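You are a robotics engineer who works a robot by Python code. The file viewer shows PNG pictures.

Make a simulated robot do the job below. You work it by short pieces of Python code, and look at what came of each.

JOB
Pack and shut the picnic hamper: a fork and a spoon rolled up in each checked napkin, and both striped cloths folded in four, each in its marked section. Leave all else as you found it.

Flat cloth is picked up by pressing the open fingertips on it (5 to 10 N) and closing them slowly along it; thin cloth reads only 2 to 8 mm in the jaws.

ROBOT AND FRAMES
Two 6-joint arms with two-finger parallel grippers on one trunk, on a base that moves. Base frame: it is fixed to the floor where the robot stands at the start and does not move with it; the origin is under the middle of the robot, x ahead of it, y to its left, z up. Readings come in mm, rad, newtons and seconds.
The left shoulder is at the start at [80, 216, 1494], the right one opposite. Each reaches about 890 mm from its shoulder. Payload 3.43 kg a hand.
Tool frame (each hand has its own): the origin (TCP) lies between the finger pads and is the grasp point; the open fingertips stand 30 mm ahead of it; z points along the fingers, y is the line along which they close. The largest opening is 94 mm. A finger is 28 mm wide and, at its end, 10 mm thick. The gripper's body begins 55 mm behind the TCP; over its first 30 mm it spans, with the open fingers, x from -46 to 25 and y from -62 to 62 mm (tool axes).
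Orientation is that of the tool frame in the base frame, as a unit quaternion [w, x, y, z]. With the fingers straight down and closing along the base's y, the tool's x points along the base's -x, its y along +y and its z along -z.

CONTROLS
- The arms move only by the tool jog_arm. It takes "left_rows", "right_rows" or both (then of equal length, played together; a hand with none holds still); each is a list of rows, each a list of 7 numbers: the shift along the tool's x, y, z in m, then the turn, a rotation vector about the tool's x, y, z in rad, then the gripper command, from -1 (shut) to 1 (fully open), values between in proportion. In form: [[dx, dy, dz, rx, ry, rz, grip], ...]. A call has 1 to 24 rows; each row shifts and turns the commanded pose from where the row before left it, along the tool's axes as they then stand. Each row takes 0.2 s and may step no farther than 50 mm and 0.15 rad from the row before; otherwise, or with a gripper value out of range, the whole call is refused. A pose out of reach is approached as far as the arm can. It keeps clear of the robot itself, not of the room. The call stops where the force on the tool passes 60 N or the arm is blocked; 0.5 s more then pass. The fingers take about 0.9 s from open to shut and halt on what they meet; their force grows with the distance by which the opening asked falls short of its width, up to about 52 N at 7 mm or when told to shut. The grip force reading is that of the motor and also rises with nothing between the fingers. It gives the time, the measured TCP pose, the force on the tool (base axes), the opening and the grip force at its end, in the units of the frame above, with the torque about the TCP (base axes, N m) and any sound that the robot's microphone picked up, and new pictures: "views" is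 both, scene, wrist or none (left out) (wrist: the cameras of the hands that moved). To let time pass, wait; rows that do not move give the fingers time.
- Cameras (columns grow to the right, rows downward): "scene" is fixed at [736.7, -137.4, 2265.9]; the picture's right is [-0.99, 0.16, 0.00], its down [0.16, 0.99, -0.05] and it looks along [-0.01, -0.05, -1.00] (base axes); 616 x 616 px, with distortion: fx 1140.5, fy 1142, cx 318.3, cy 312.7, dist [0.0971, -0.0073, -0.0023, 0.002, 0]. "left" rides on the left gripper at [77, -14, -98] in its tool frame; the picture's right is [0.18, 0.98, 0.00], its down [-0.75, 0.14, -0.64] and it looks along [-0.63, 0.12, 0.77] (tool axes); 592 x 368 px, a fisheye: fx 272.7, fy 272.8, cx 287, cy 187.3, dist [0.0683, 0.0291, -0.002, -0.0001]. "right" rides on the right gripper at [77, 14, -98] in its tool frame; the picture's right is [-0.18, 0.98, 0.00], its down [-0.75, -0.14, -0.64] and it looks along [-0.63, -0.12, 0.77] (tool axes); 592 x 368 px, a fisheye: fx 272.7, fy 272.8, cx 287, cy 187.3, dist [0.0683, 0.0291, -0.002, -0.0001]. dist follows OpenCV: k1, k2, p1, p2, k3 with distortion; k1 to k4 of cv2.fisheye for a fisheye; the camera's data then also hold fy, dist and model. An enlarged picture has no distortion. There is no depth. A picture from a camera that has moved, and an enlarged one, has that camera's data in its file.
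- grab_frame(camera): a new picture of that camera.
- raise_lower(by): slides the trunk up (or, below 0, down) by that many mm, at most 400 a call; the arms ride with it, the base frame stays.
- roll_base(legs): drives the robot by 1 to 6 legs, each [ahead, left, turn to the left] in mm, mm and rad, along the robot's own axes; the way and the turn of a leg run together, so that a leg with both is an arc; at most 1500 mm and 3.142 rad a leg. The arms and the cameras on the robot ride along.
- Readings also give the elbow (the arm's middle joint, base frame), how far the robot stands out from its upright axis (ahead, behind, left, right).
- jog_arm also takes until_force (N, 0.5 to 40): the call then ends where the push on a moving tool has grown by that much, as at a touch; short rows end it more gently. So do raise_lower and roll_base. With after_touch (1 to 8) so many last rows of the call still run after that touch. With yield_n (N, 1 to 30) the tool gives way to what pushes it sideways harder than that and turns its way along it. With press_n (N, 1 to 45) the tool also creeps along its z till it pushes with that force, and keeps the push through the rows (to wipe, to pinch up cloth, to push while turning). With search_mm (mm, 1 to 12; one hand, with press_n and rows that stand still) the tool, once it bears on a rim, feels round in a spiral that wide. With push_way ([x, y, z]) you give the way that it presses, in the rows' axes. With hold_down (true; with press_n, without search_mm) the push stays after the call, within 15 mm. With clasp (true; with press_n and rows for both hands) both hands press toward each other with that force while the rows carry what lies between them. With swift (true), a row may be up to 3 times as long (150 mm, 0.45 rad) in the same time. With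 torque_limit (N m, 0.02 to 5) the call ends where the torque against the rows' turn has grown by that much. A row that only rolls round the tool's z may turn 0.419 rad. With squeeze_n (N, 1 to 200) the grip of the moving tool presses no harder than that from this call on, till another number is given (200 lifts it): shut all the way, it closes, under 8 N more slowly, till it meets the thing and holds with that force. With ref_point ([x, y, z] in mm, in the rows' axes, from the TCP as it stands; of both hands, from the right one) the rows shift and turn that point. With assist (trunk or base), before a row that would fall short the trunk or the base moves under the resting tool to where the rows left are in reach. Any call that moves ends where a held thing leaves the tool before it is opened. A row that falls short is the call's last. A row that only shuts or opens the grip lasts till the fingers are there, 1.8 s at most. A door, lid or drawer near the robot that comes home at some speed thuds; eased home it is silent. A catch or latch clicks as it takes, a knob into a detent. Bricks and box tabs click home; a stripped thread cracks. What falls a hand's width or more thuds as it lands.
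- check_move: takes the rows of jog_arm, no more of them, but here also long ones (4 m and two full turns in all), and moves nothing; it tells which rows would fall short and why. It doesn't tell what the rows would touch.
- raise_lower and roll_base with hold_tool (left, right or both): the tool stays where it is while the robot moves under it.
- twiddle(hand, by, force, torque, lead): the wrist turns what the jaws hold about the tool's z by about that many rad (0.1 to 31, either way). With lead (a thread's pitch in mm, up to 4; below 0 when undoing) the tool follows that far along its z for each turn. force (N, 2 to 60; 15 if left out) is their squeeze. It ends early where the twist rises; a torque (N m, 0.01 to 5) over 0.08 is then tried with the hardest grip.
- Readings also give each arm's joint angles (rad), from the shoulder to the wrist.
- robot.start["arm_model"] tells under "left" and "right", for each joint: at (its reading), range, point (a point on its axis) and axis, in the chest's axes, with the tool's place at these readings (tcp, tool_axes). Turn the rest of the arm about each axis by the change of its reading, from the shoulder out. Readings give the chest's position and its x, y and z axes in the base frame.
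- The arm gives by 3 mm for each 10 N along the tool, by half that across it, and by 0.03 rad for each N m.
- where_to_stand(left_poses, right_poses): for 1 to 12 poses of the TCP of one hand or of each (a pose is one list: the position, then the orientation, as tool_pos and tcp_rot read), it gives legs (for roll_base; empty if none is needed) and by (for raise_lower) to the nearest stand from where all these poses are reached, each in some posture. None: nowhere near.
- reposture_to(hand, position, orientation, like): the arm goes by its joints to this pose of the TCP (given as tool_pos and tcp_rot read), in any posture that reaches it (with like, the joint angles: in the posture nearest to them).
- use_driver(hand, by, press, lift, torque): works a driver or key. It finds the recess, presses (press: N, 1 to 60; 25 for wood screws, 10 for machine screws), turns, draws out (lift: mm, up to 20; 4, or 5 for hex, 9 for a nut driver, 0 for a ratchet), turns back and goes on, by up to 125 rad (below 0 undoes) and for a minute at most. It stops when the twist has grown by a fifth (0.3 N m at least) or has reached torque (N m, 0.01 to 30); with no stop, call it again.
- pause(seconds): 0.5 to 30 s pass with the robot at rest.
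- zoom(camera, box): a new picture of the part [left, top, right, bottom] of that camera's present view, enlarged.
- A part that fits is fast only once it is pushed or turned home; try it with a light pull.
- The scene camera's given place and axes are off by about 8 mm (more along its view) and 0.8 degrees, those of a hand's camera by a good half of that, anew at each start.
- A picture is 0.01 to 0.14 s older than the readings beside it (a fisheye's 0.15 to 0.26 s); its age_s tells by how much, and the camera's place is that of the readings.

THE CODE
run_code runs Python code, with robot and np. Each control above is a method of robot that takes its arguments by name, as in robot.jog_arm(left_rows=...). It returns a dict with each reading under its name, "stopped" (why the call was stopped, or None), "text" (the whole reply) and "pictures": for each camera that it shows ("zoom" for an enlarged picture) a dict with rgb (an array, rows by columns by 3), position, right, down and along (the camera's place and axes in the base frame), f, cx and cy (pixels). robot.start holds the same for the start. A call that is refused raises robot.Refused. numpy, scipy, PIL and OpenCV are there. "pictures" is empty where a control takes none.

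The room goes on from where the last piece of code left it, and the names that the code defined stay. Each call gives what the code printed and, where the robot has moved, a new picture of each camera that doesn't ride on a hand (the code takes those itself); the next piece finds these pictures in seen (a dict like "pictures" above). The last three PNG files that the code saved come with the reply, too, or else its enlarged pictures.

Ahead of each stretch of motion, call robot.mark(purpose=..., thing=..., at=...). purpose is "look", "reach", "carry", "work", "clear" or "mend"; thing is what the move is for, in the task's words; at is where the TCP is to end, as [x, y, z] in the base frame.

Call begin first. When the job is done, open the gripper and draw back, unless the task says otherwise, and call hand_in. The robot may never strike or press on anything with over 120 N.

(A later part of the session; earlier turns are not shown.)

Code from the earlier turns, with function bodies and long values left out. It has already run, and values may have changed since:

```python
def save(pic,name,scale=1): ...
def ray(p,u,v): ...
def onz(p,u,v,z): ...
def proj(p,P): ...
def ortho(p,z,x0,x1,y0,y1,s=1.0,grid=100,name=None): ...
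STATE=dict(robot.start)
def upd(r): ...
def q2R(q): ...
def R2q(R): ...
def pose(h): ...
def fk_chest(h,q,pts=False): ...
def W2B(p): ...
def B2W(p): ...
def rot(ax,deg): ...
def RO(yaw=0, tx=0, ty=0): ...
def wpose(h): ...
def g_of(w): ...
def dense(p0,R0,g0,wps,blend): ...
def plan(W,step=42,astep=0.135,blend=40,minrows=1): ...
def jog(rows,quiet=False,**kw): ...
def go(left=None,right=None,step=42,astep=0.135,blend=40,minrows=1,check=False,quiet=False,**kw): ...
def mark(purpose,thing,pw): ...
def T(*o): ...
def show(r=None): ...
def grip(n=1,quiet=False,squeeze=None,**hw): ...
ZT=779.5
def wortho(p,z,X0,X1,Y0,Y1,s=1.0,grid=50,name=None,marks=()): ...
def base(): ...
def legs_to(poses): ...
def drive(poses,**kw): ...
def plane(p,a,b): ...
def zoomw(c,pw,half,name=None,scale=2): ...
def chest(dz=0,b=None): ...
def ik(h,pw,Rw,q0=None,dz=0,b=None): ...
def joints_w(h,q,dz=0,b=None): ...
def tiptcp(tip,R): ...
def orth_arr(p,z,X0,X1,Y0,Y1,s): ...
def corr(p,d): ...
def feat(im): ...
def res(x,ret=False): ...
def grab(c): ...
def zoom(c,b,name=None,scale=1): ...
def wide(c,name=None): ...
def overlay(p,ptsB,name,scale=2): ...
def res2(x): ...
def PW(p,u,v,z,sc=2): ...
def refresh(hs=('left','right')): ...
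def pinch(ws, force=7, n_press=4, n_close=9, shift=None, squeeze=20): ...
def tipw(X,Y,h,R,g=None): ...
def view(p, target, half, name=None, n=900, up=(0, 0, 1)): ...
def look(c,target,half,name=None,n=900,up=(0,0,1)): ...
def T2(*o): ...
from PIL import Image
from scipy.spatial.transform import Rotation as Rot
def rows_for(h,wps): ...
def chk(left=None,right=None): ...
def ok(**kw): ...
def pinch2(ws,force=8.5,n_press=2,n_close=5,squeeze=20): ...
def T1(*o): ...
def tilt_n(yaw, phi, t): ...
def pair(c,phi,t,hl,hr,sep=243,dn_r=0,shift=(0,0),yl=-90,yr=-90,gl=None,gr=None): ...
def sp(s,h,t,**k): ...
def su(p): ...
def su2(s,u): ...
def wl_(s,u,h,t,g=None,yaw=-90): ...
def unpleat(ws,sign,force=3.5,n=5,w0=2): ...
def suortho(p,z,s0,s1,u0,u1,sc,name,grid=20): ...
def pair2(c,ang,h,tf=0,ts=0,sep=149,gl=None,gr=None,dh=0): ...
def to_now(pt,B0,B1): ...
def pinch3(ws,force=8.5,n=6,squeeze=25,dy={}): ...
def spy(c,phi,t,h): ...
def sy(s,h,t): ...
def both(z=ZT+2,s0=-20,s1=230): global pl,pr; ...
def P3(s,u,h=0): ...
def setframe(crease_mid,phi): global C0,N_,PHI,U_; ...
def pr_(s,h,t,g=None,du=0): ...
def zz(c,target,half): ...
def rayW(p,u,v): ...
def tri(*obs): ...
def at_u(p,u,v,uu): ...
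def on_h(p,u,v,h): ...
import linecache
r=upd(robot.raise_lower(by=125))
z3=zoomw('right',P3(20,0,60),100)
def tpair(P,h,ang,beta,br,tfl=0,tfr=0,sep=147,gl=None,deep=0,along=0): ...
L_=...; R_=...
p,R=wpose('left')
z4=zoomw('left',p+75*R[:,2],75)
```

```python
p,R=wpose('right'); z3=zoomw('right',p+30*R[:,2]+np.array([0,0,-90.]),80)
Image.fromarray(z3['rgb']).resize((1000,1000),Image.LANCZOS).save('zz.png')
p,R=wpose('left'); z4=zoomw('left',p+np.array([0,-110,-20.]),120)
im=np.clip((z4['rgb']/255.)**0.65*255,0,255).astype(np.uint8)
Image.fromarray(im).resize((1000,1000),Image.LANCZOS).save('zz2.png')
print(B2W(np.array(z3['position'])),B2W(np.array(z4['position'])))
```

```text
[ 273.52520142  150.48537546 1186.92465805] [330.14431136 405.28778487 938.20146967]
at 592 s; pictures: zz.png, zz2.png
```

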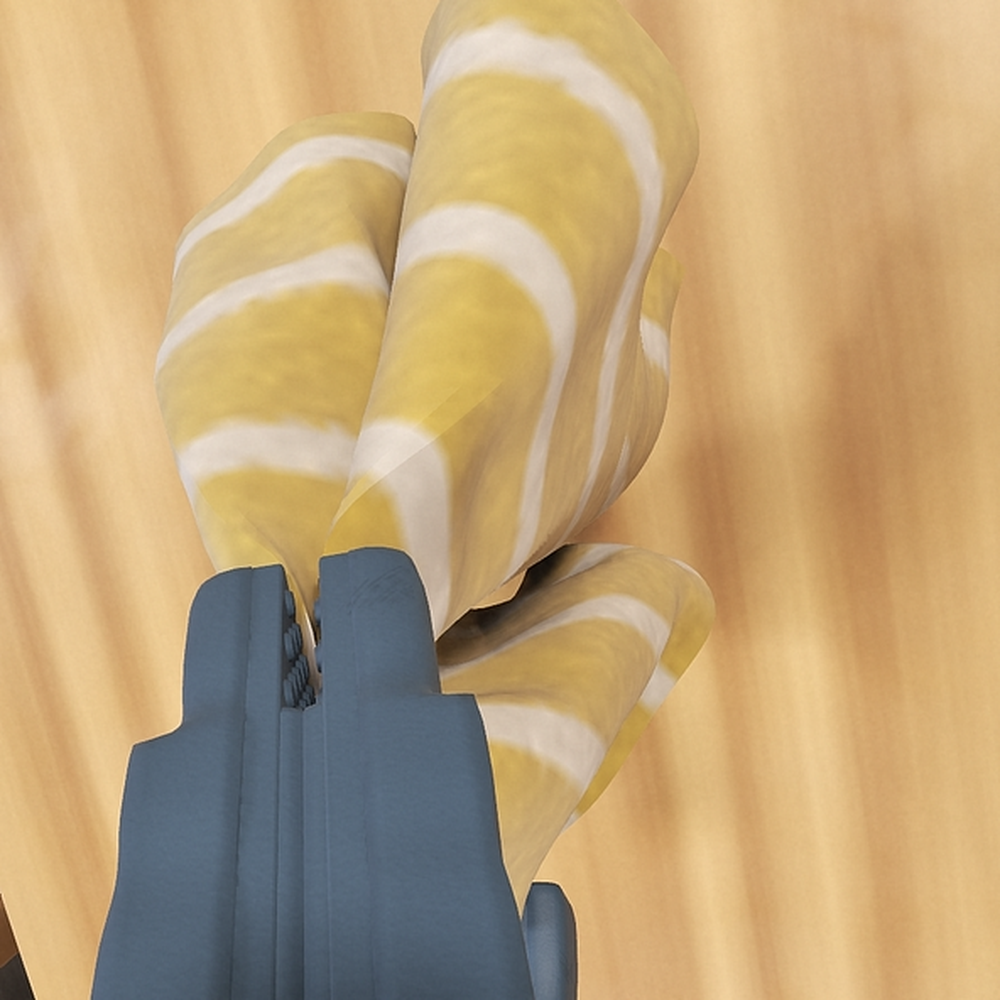

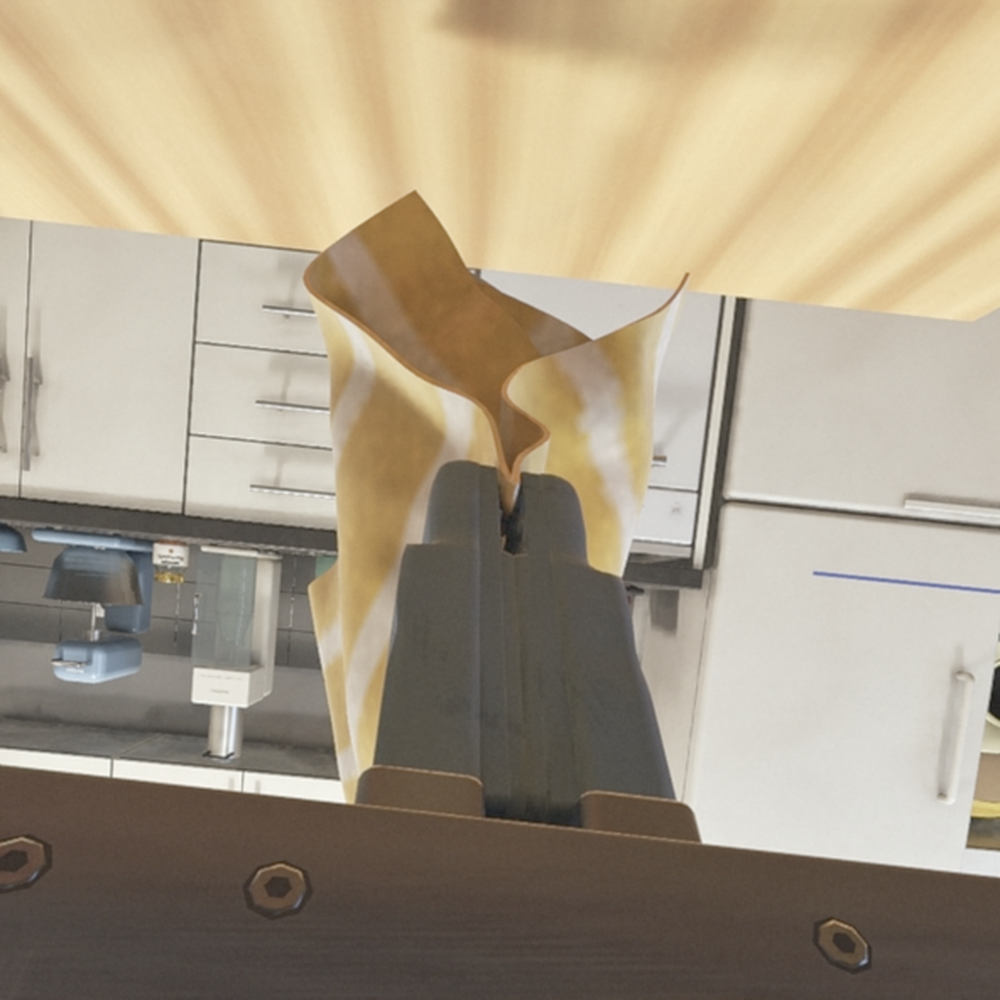

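```python
ang=40; a=np.radians(ang); vv=np.array([np.cos(a),np.sin(a)]); nn=np.array([np.sin(a),-np.cos(a)]); cc=np.array([150.,330])
for tf0 in (18,25,12):
    S=[tpair((270,150),258,60,28,11,12,17),pair2(cc+190*nn,ang,222,tf0,0,sep=147),pair2(cc+140*nn,ang,148,tf0-2,0,sep=147),pair2(cc+62*nn,ang,70,15,0,sep=147),pair2(cc+8*nn,ang,20,14,0,sep=147),pair2(cc,ang,13,14,0,sep=147)]
    L_=[s[0] for s in S]; R_=[s[1] for s in S]
    if ok(left=L_,right=R_,step=30): break
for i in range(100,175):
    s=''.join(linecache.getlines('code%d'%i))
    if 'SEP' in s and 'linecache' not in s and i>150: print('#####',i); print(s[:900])
```

```text
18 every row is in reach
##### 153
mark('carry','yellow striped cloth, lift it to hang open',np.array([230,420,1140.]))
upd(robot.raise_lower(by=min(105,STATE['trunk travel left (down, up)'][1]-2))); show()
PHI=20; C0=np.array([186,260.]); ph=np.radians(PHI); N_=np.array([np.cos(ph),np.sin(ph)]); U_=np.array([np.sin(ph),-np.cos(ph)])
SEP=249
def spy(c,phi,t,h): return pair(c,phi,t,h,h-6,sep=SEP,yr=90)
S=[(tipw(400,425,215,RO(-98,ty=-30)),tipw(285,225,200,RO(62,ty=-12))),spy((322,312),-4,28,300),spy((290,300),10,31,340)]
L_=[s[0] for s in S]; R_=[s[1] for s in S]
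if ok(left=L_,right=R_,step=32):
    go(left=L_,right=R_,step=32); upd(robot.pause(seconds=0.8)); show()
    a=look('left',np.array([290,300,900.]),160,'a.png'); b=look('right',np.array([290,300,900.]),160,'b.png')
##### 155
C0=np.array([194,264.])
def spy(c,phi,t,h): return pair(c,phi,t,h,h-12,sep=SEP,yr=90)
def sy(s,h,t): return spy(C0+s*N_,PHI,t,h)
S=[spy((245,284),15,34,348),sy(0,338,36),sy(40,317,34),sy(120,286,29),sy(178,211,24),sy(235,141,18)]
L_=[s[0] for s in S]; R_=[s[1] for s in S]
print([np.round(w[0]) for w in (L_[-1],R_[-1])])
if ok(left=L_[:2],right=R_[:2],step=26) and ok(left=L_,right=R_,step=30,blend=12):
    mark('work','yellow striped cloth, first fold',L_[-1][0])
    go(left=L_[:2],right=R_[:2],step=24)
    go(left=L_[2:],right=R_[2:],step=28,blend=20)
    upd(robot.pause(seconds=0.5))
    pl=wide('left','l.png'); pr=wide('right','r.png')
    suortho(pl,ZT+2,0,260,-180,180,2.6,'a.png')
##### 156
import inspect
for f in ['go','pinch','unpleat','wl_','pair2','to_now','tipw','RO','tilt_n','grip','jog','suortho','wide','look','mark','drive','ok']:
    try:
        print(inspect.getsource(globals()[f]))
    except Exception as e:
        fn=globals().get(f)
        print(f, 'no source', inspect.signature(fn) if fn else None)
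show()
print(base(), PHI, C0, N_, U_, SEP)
at 592 s; pictures: scene
```

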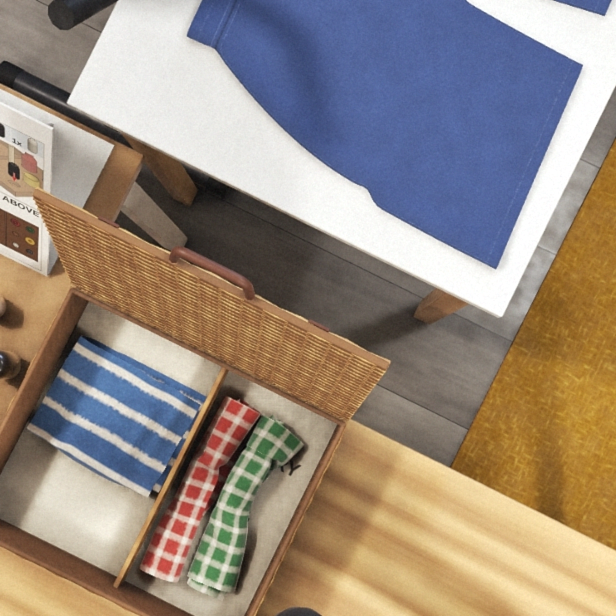

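```python
mark('mend','yellow striped cloth',L_[-1][0])
go(left=L_,right=R_,step=28)
upd(robot.pause(seconds=0.6))
pl=wide('left'); pr=wide('right')
setframe(cc+90*vv,40)
suortho(pl,ZT+4,-60,240,-60,280,3,'sl.png'); suortho(pr,ZT+4,-120,240,-60,280,3,'sr.png')
z4=zoomw('left',P3(170,90,10),90); Image.fromarray(z4['rgb']).resize((1000,1000),Image.LANCZOS).save('zz.png')
```

```text
t=597.0 | l W[203.1 383.1 820.1] z[ 0.16 -0.19 -0.97] w=2.4 gf=21.4 F=[-0.2 -0.  -0.5] | r W[ 87.2 287.  822.5] z[ 0.16 -0.19 -0.97] w=2.4 gf=22.0 F=[-0.7  1.  -0.3]
at 598 s; pictures: scene, sl.png, sr.png, zz.png
```

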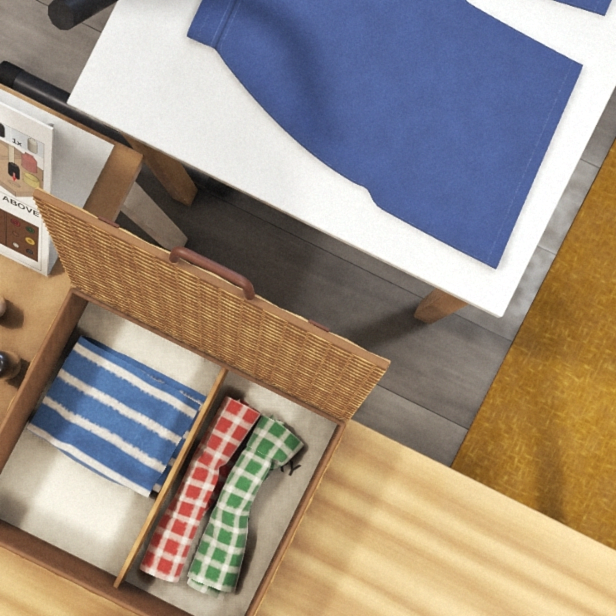

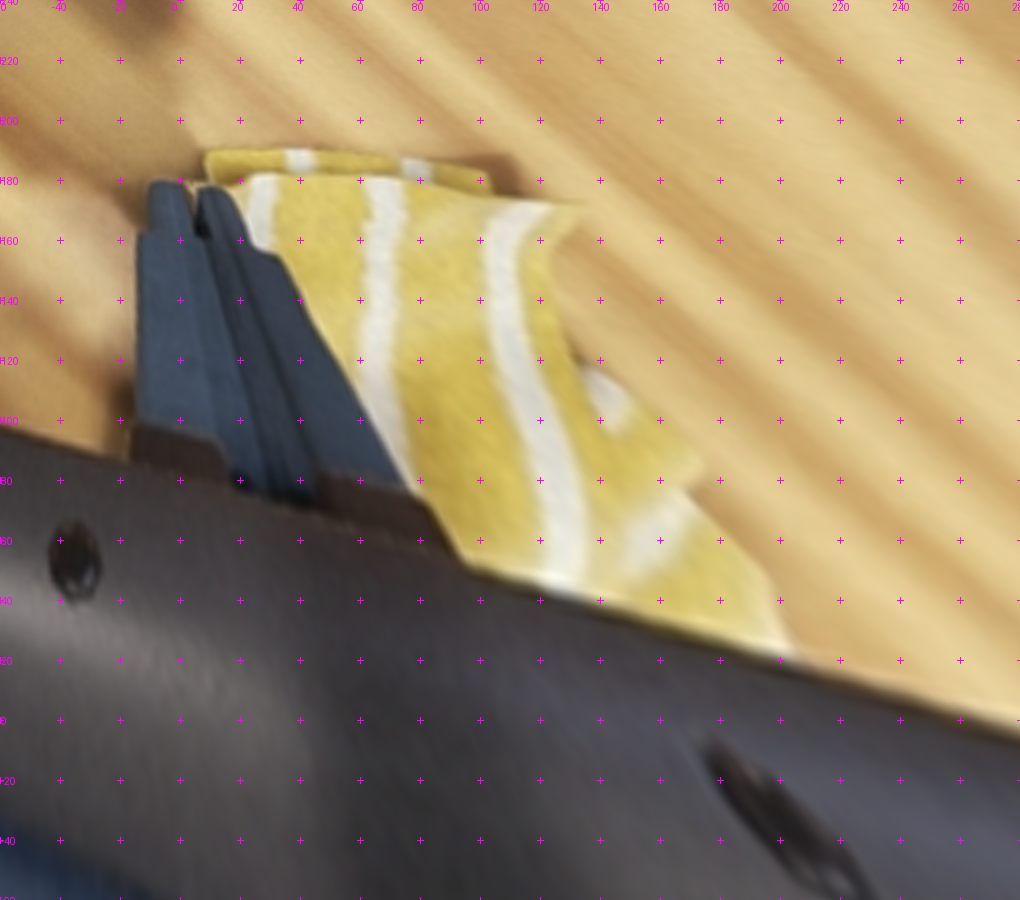

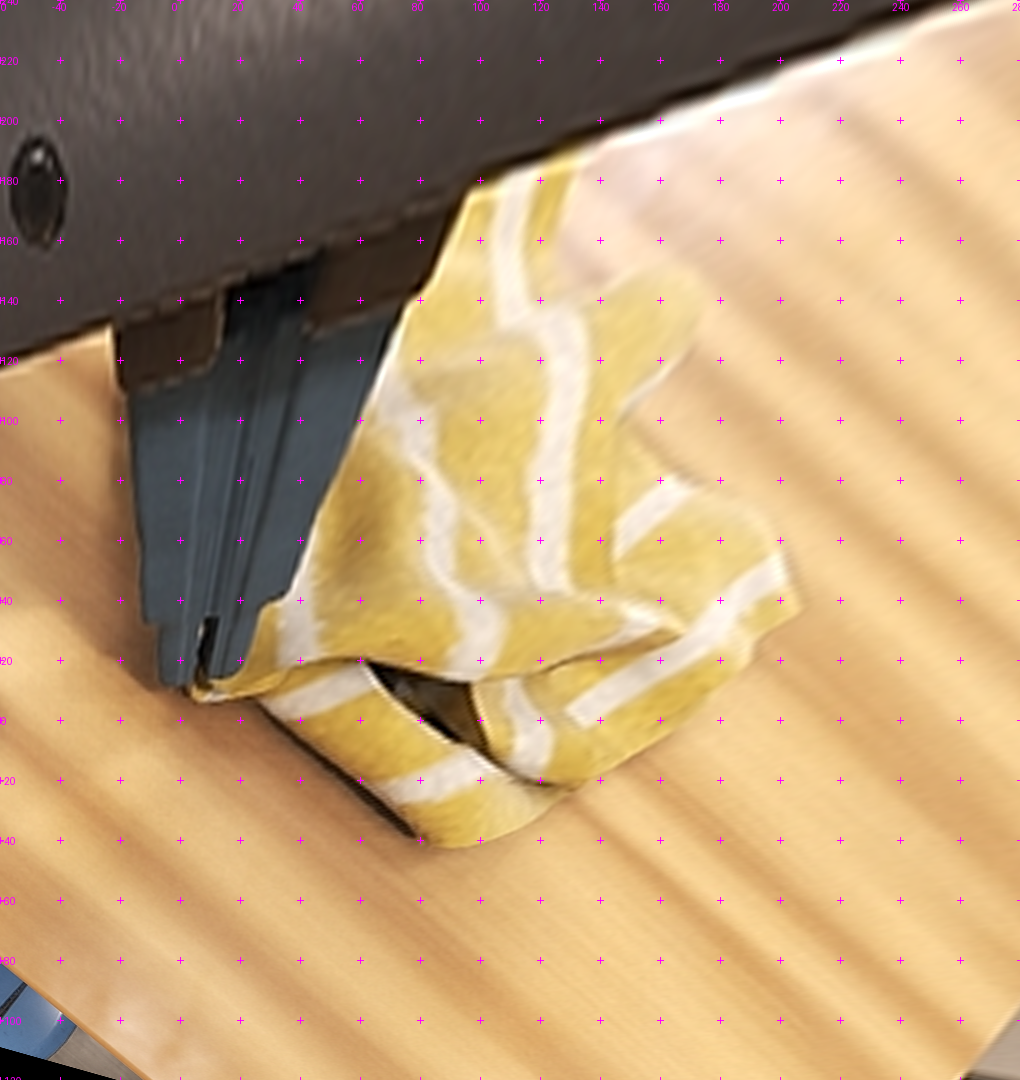

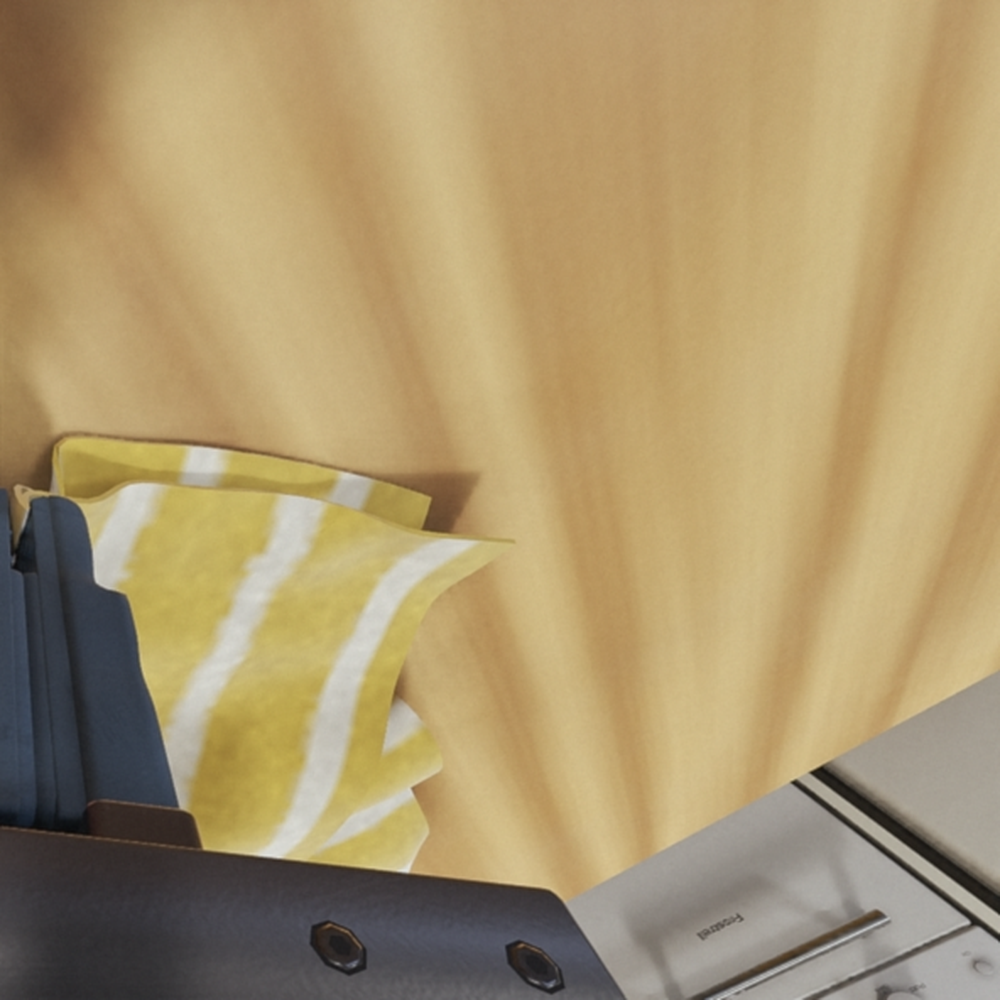

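```python
print(STATE['left_joint angles'],STATE['right_joint angles'],STATE['chest position'])
print([j['range'] for j in robot.start['arm_model']['left']['joints']] if 'joints' in robot.start['arm_model']['left'] else robot.start['arm_model']['left'])
print([on_h(z4,515*.592,541*.592,h) for h in (10,18,26)],[on_h(z4,432*.592,497*.592,h) for h in (1,6)])
```

```text
[-0.485, 0.12, 0.0, 1.159, 0.099, -1.045, -1.955] [-0.614, -0.183, 0.0, 1.499, -0.255, -1.292, -0.065] [1106.0, 633.3, 1500.2]
{'at': [-0.17907, 0.72553, 0.0, 1.27706, 0.00157, -2.00032, 0.17837], 'range': [[-1.8675, 1.8675], [-1.15192, 2.16421], [0.0, 0.0], [0.03491, 2.56563], [-2.86234, 2.86234], [-2.00713, 2.00713], [-3.00197, 3.00197]], 'point': [[79.6, 215.7, 97.1], [79.7, 215.7, -4.8], [150.7, 202.8, -86.1], [343.6, 167.9, -251.3], [449.7, 148.7, -242.4], [642.6, 113.8, -152.0], [642.8, 113.6, -222.0]], 'axis': [[-0.0002, 0.0, 1.0], [-0.1782, -0.984, 0.0], [0.0, 0.0, 0.0], [-0.1782, -0.984, 0.0], [-0.8936, 0.1618, -0.4187], [-0.1788, -0.9839, 0.0015], [-0.0021, 0.0019, 1.0]], 'slides': [False, False, False, False, False, False, False], 'tcp': [643.1, 113.4, -357.0], 'tool_axes': [[-1.0, 0.0014, -0.0021], [0.0014, 1.0, -0.0019], [0.0021, -0.0019, -1.0]]}
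[array([175.3, 128.5]), array([179.8, 116.8]), array([184.4, 105. ])] [array([180.9, 106.3]), array([183.3, 100.4])]
at 598 s; pictures: none, as the robot has not moved
```

```python
mark('mend','yellow striped cloth',P3(172,114,80))
grip(left=16,right=16,quiet=True)
u0=pair2(cc-4*nn,40,42,12,0,sep=147,gl=g_of(22),gr=g_of(22))
Lw=[u0[0],wl_(172,45,70,0,g_of(36),yaw=-140),wl_(172,114,52,4,g_of(42),yaw=-90)]
Rw=[u0[1],wl_(15,90,100,0,g_of(36),yaw=35),wl_(20,215,110,0,g_of(44),yaw=80)]
if not ok(left=Lw,right=Rw,step=32):
    print('trunk first')
print(np.round(Lw[-1][0]),np.round(Rw[-1][0]))
```

```text
13 left hand would fall short: row 13 (row 13: the arm is stretched; short by 6.0 mm and 0.07 rad; the last pose is in reach with the trunk moved by -100.0 mm; with assist the robot looks for a place from which the rows are in reach)
trunk first
[281. 291. 861.] [231. 117. 920.]
at 603 s; pictures: scene
```

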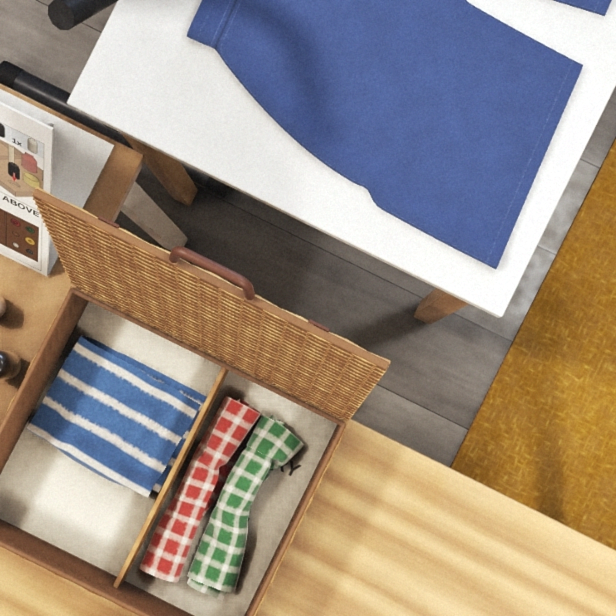

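```python
Lw=[u0[0],wl_(172,45,105,0,g_of(36),yaw=-140),wl_(172,114,150,0,g_of(42),yaw=-90)]
Rw=[u0[1],wl_(15,90,130,0,g_of(36),yaw=35),wl_(40,225,200,0,g_of(44),yaw=80)]
if ok(left=Lw,right=Rw,step=34):
    go(left=Lw,right=Rw,step=34)
    r=upd(robot.raise_lower(by=-100)); show(r)
    upd(robot.pause(seconds=0.5))
    a=look('left',P3(170,112,10),50,None); b=look('right',P3(150,110,10),80,None)
    Image.fromarray(np.hstack([a['rgb'],b['rgb']])).resize((1600,800),Image.LANCZOS).save('zz.png')
    pl=wide('left'); suortho(pl,ZT+3,80,230,-20,180,4,'sl.png')
```

```text
13 every row is in reach
t=606.4 | l W[282.3 291.5 959.2] z[-0.  0. -1.] w=41.6 gf=0.0 F=[ 0.6 -0.8 -1.3] | r W[ 252.6  120.3 1009.3] z[ 0.    0.01 -1.  ] w=44.4 gf=0.0 F=[-2.2  0.7 -1. ] 
t=608.1 | l W[282.5 291.9 859.5] z[-0.  0. -1.] w=41.6 gf=0.1 F=[-0.5  1.1 -0.9] | r W[252.6 120.3 910. ] z[ 0.  0. -1.] w=44.4 gf=0.1 F=[-1.1  0.5 -1.5]
at 609 s; pictures: scene, zz.png, sl.png
```

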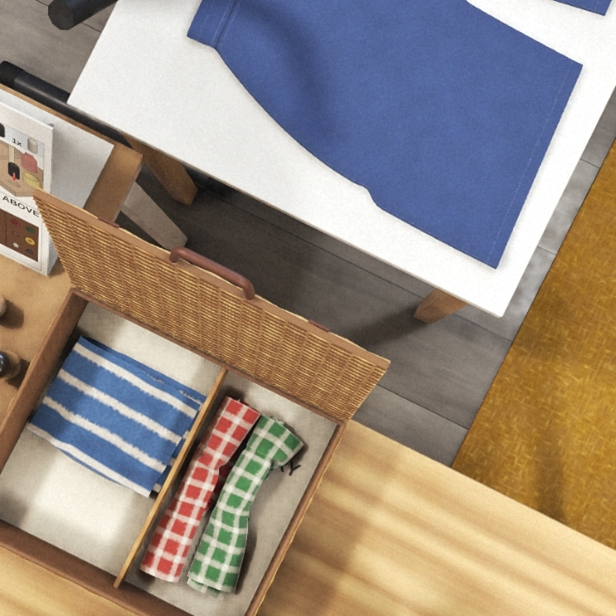

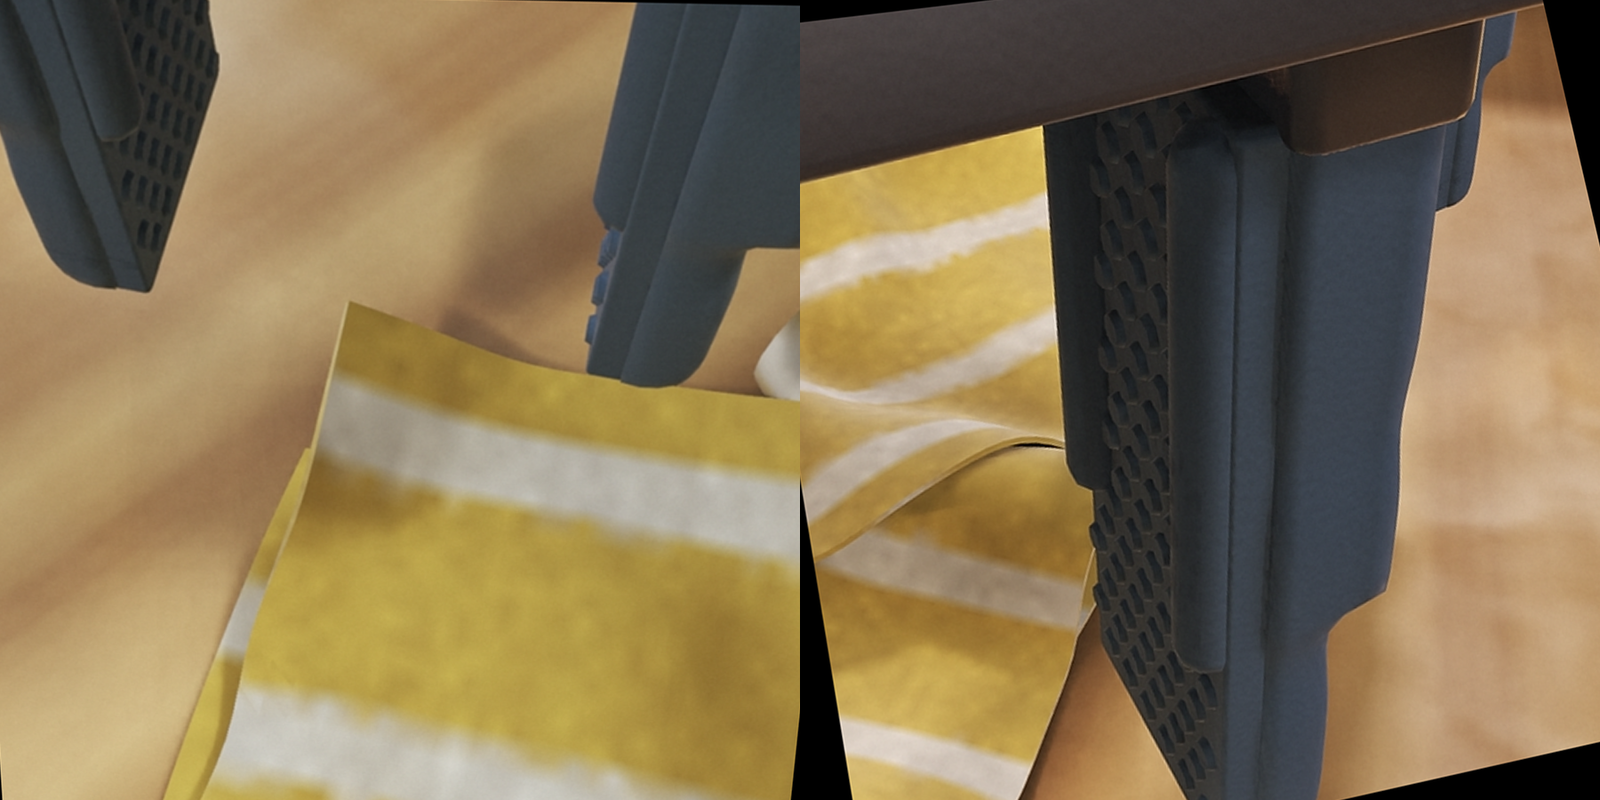

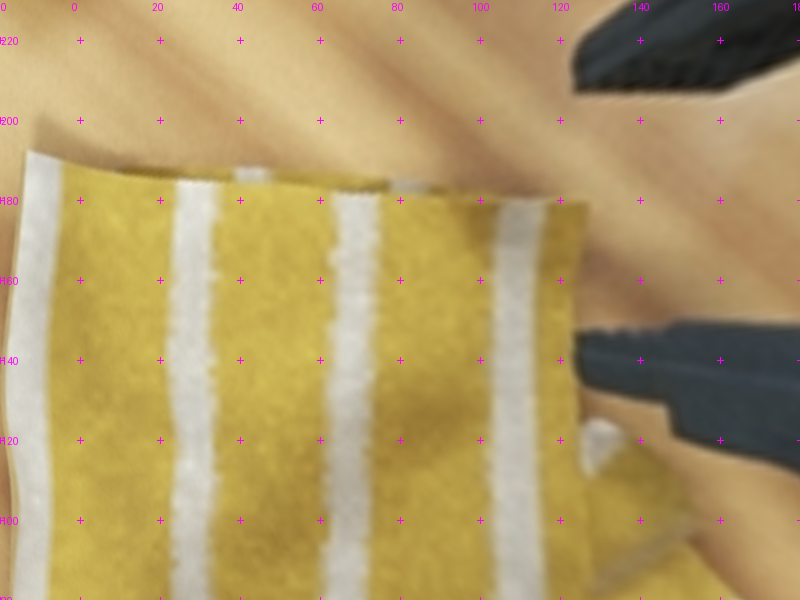

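```python
x,e=tri((z4,515*.592,541*.592),(a,350*900/800,302*900/800)); print('A',su(x),x[2]-ZT,e)
print('side edge',[on_h(a,u*900/800,v*900/800,4) for u,v in[(440,337),(520,362),(590,375),(790,400)]])
print('B',on_h(a,306*900/800,449*900/800,2))
print('z4 edge',[on_h(z4,u*.592,v*.592,4) for u,v in[(435,597),(410,645),(390,720)]])
```

```text
A [178.2 121.5] 14.91330007745239 [0.2, 0.2]
side edge [array([167.2, 124.5]), array([156.2, 123.1]), array([147. , 123.1]), array([121.1, 124.8])]
B [181.2 106.2]
z4 edge [array([154.6, 123.4]), array([138.5, 125.9]), array([109.2, 137.9])]
at 609 s; pictures: none, as the robot has not moved
```

```python
mark('mend','yellow striped cloth',P3(155,116,42))
Lw=[wl_(168,116,20,0,g_of(35)),wl_(167,116,5,0,g_of(34))]
if ok(left=Lw,step=16):
    go(left=Lw,step=16,blend=5)
    rows=[[0,-0.0028,-0.0016,0,0,0,g_of(34*(1-(i+1)/4))] for i in range(4)]+[[0,0,0,0,0,0,-1.]]*2
    # the fingers lag the arm, so start them one row early
    rows=[[0,0,0,0,0,0,g_of(28)]]+[[0,-0.0028,-0.0016,0,0,0,g_of(w)] for w in (20,12,4,0)]+[[0,0,0,0,0,0,-1.]]*2
    jog({'left':rows},squeeze_n=20)
    upd(robot.pause(seconds=0.8)); show()
    a=look('left',P3(156,112,10),42,None); Image.fromarray(a['rgb']).save('zz.png')
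```

```text
3 every row is in reach
t=609.7 | l W[279.6 287.9 814.1] z[ 0.01 -0.   -1.  ] w=33.9 gf=0.1 F=[ 0.   0.1 -0.2] | r W[252.7 120.2 909.2] z[ 0.    0.01 -1.  ] w=44.4 gf=0.0 F=[-1.   0.5 -1.2] 
t=611.8 | l W[271.  280.4 820.7] z[ 0.01 -0.   -1.  ] w=1.8 gf=52.2 F=[-0.4  0.3 -1.1] | r W[252.6 120.3 909.2] z[ 0.    0.01 -1.  ] w=44.4 gf=0.0 F=[-1.   0.6 -1.2] 
   {'left_mean force': [0.96, 0.31, -1.49], 'right_mean force': [1.09, 0.48, -1.25]}
t=612.6 | l W[271.3 280.4 820.6] z[ 0.01 -0.   -1.  ] w=1.8 gf=21.2 F=[-0.4  0.3 -1.1] | r W[252.5 120.2 909.2] z[ 0.    0.01 -1.  ] w=44.4 gf=0.1 F=[-1.   0.6 -1.2]
at 613 s; pictures: scene, zz.png
```

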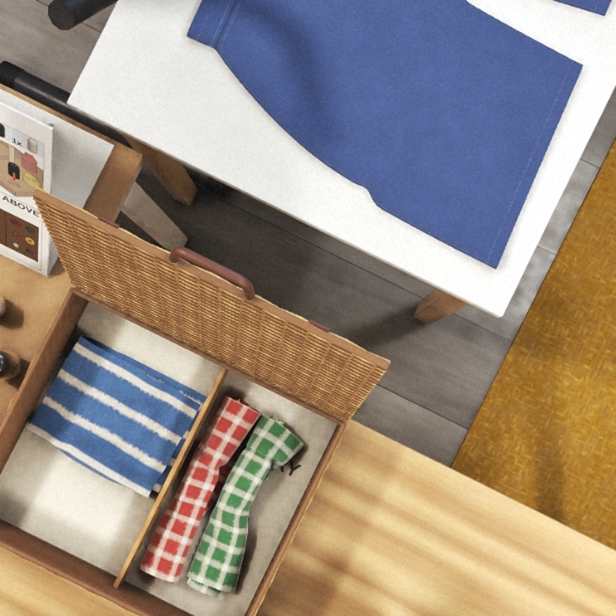

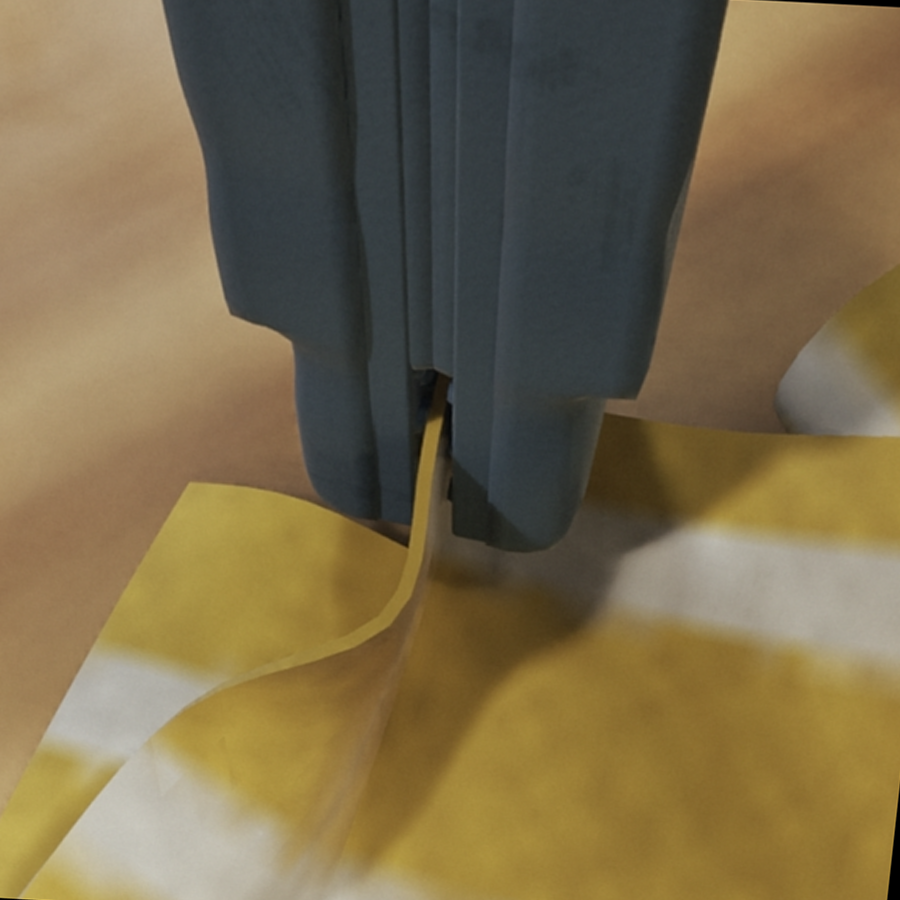

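```python
print(STATE['left_joint angles'])
for yw in (86,80,74):
    Lw=[wl_(162,116,16,0,g_of(28)),wl_(166,116,45,0,g_of(32),yaw=-60),wl_(167,116,48,0,g_of(34),yaw=10),wl_(167,116,40,0,g_of(34),yaw=yw)]
    if ok(left=Lw,step=20): break
YW=yw
mark('mend','yellow striped cloth',P3(167,116,70))
grip(left=22,quiet=True)
rows,PS=plan({'left':Lw},20,0.135,10,1)
print(len(rows['left']))
go(left=Lw,step=20,blend=10)
upd(robot.pause(seconds=0.5)); print(STATE['left_joint angles'])
a2=look('left',P3(168,112,10),42,None); Image.fromarray(a2['rgb']).save('zz.png')
```

```text
[-0.62, 0.583, 0.0, 0.815, -0.003, -1.395, -0.202]
24 every row is in reach
24
t=618.3 | l W[279.3 287.6 849. ] z[-0.01 -0.   -1.  ] w=33.9 gf=0.1 F=[ 0.2  1.1 -0.9] | r W[252.6 120.3 909.2] z[ 0.    0.01 -1.  ] w=44.4 gf=0.0 F=[-1.   0.6 -1.2] 
[-0.599, 0.567, 0.0, 0.932, 0.003, -1.504, 2.84]
at 619 s; pictures: scene, zz.png
```

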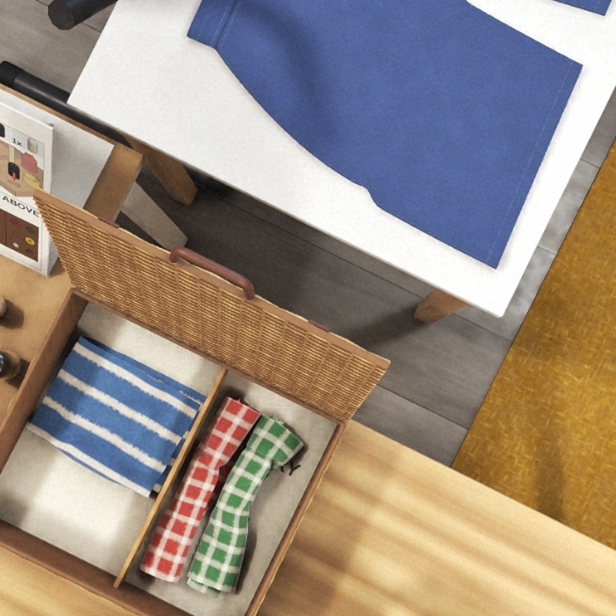

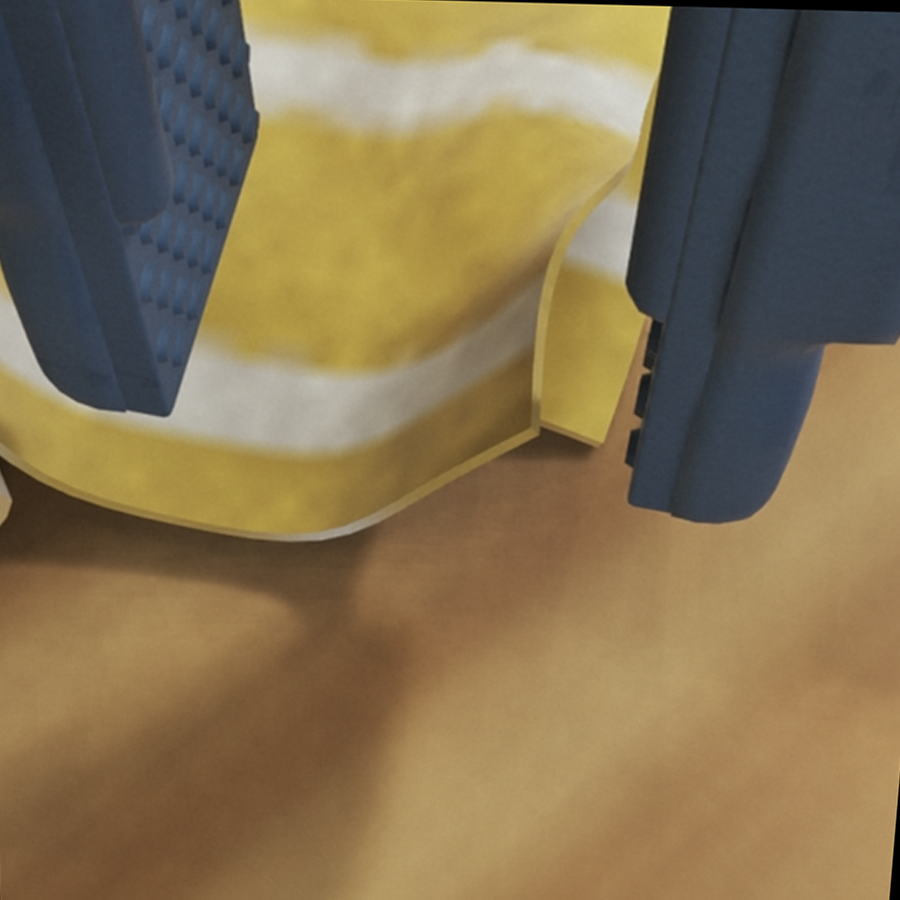

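```python
print('tip',[on_h(a2,537,430,h) for h in(12,16,20)],'hinge',on_h(a2,330,540,3),'B',on_h(a2,600,445,2))
go(left=[wl_(166,116,20,0,g_of(34),yaw=YW),wl_(166,116,5,0,g_of(34),yaw=YW)],step=16,blend=5,quiet=True)
rows=[[0,0,0,0,0,0,g_of(28)]]+[[0,0.0028,-0.0014,0,0,0,g_of(w)] for w in (20,12,4,0)]+[[0,0,0,0,0,0,-1.]]*2
jog({'left':rows},squeeze_n=20)
upd(robot.pause(seconds=0.6)); show()
a=look('left',P3(156,116,10),36,None); Image.fromarray(a['rgb']).resize((700,700)).save('zz.png')
Lw=[wl_(155,105,60,0,yaw=YW),wl_(150,60,115,3,yaw=35),wl_(145,-15,140,4,yaw=-30),wl_(145,-75,125,4,yaw=-75),wl_(148,-108,100,4,yaw=-90)]
Rw=[wl_(50,225,100,0,g_of(44),yaw=82),wl_(80,215,100,0,g_of(44),yaw=85),wl_(120,185,90,0,g_of(44),yaw=88),wl_(148,130,70,0,g_of(44),yaw=90),wl_(153,94,48,0,g_of(44),yaw=90)]
ok(left=Lw,right=Rw,step=28)
```

```text
tip [array([175.8, 109.8]), array([175.9, 111.9]), array([176., 114.])] hinge [157.5 119.6] B [182.  105.4]
t=622.0 | l W[270.6 280.4 820.9] z[ 0.01 -0.   -1.  ] w=1.8 gf=52.4 F=[ 1.2  0.2 -1.9] | r W[252.6 120.3 909.2] z[ 0.    0.01 -1.  ] w=44.4 gf=0.0 F=[-0.9  0.6 -1.3] 
   {'left_mean force': [-0.21, -1.25, -1.64], 'right_mean force': [1.07, 0.42, -1.24]}
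t=622.6 | l W[270.6 280.5 820.4] z[ 0.01 -0.   -1.  ] w=1.8 gf=21.6 F=[ 1.5  0.2 -1.6] | r W[252.6 120.3 909.2] z[ 0.    0.01 -1.  ] w=44.4 gf=0.0 F=[-0.9  0.6 -1.3] 
25 every row is in reach
at 623 s; pictures: scene, zz.png
```

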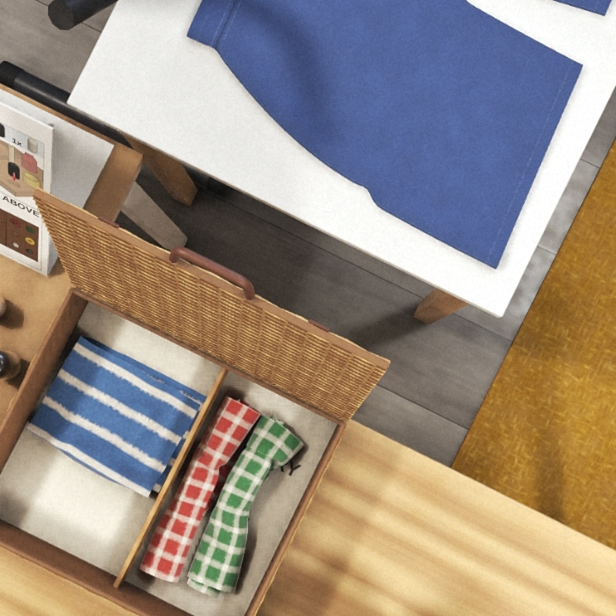

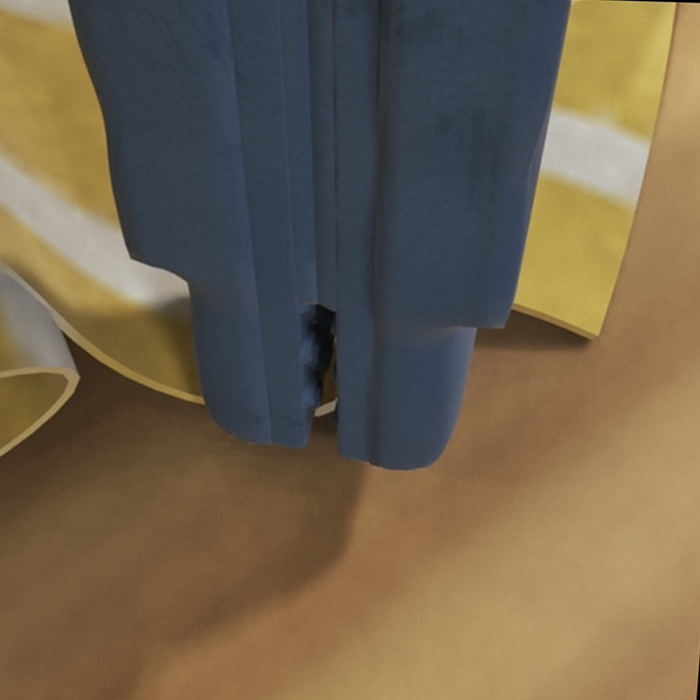

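```python
Lw=[wl_(155,105,60,0,yaw=YW),wl_(148,60,112,3,yaw=35),wl_(142,-10,130,4,yaw=-30),wl_(143,-65,115,4,yaw=-75),wl_(146,-98,88,4,yaw=-90)]
mark('mend','yellow striped cloth',P3(153,94,78))
go(left=Lw,right=Rw,step=28)
upd(robot.pause(seconds=0.5))
pr=wide('right'); suortho(pr,ZT+2,60,230,-20,180,4,'sr.png')
b=look('right',P3(150,95,3),55,None); Image.fromarray(b['rgb']).save('zz.png')
pl=wide('left','pl.png')
```

```text
t=628.6 | l W[124.2 436.1 898.2] z[ 0.05  0.05 -1.  ] w=1.8 gf=21.2 F=[ 0.9 -0.1  0.5] | r W[253.9 295.1 857. ] z[-0. -0. -1.] w=44.4 gf=0.0 F=[-1.3  1.8  0.6]
at 629 s; pictures: scene, sr.png, zz.png, pl.png
```

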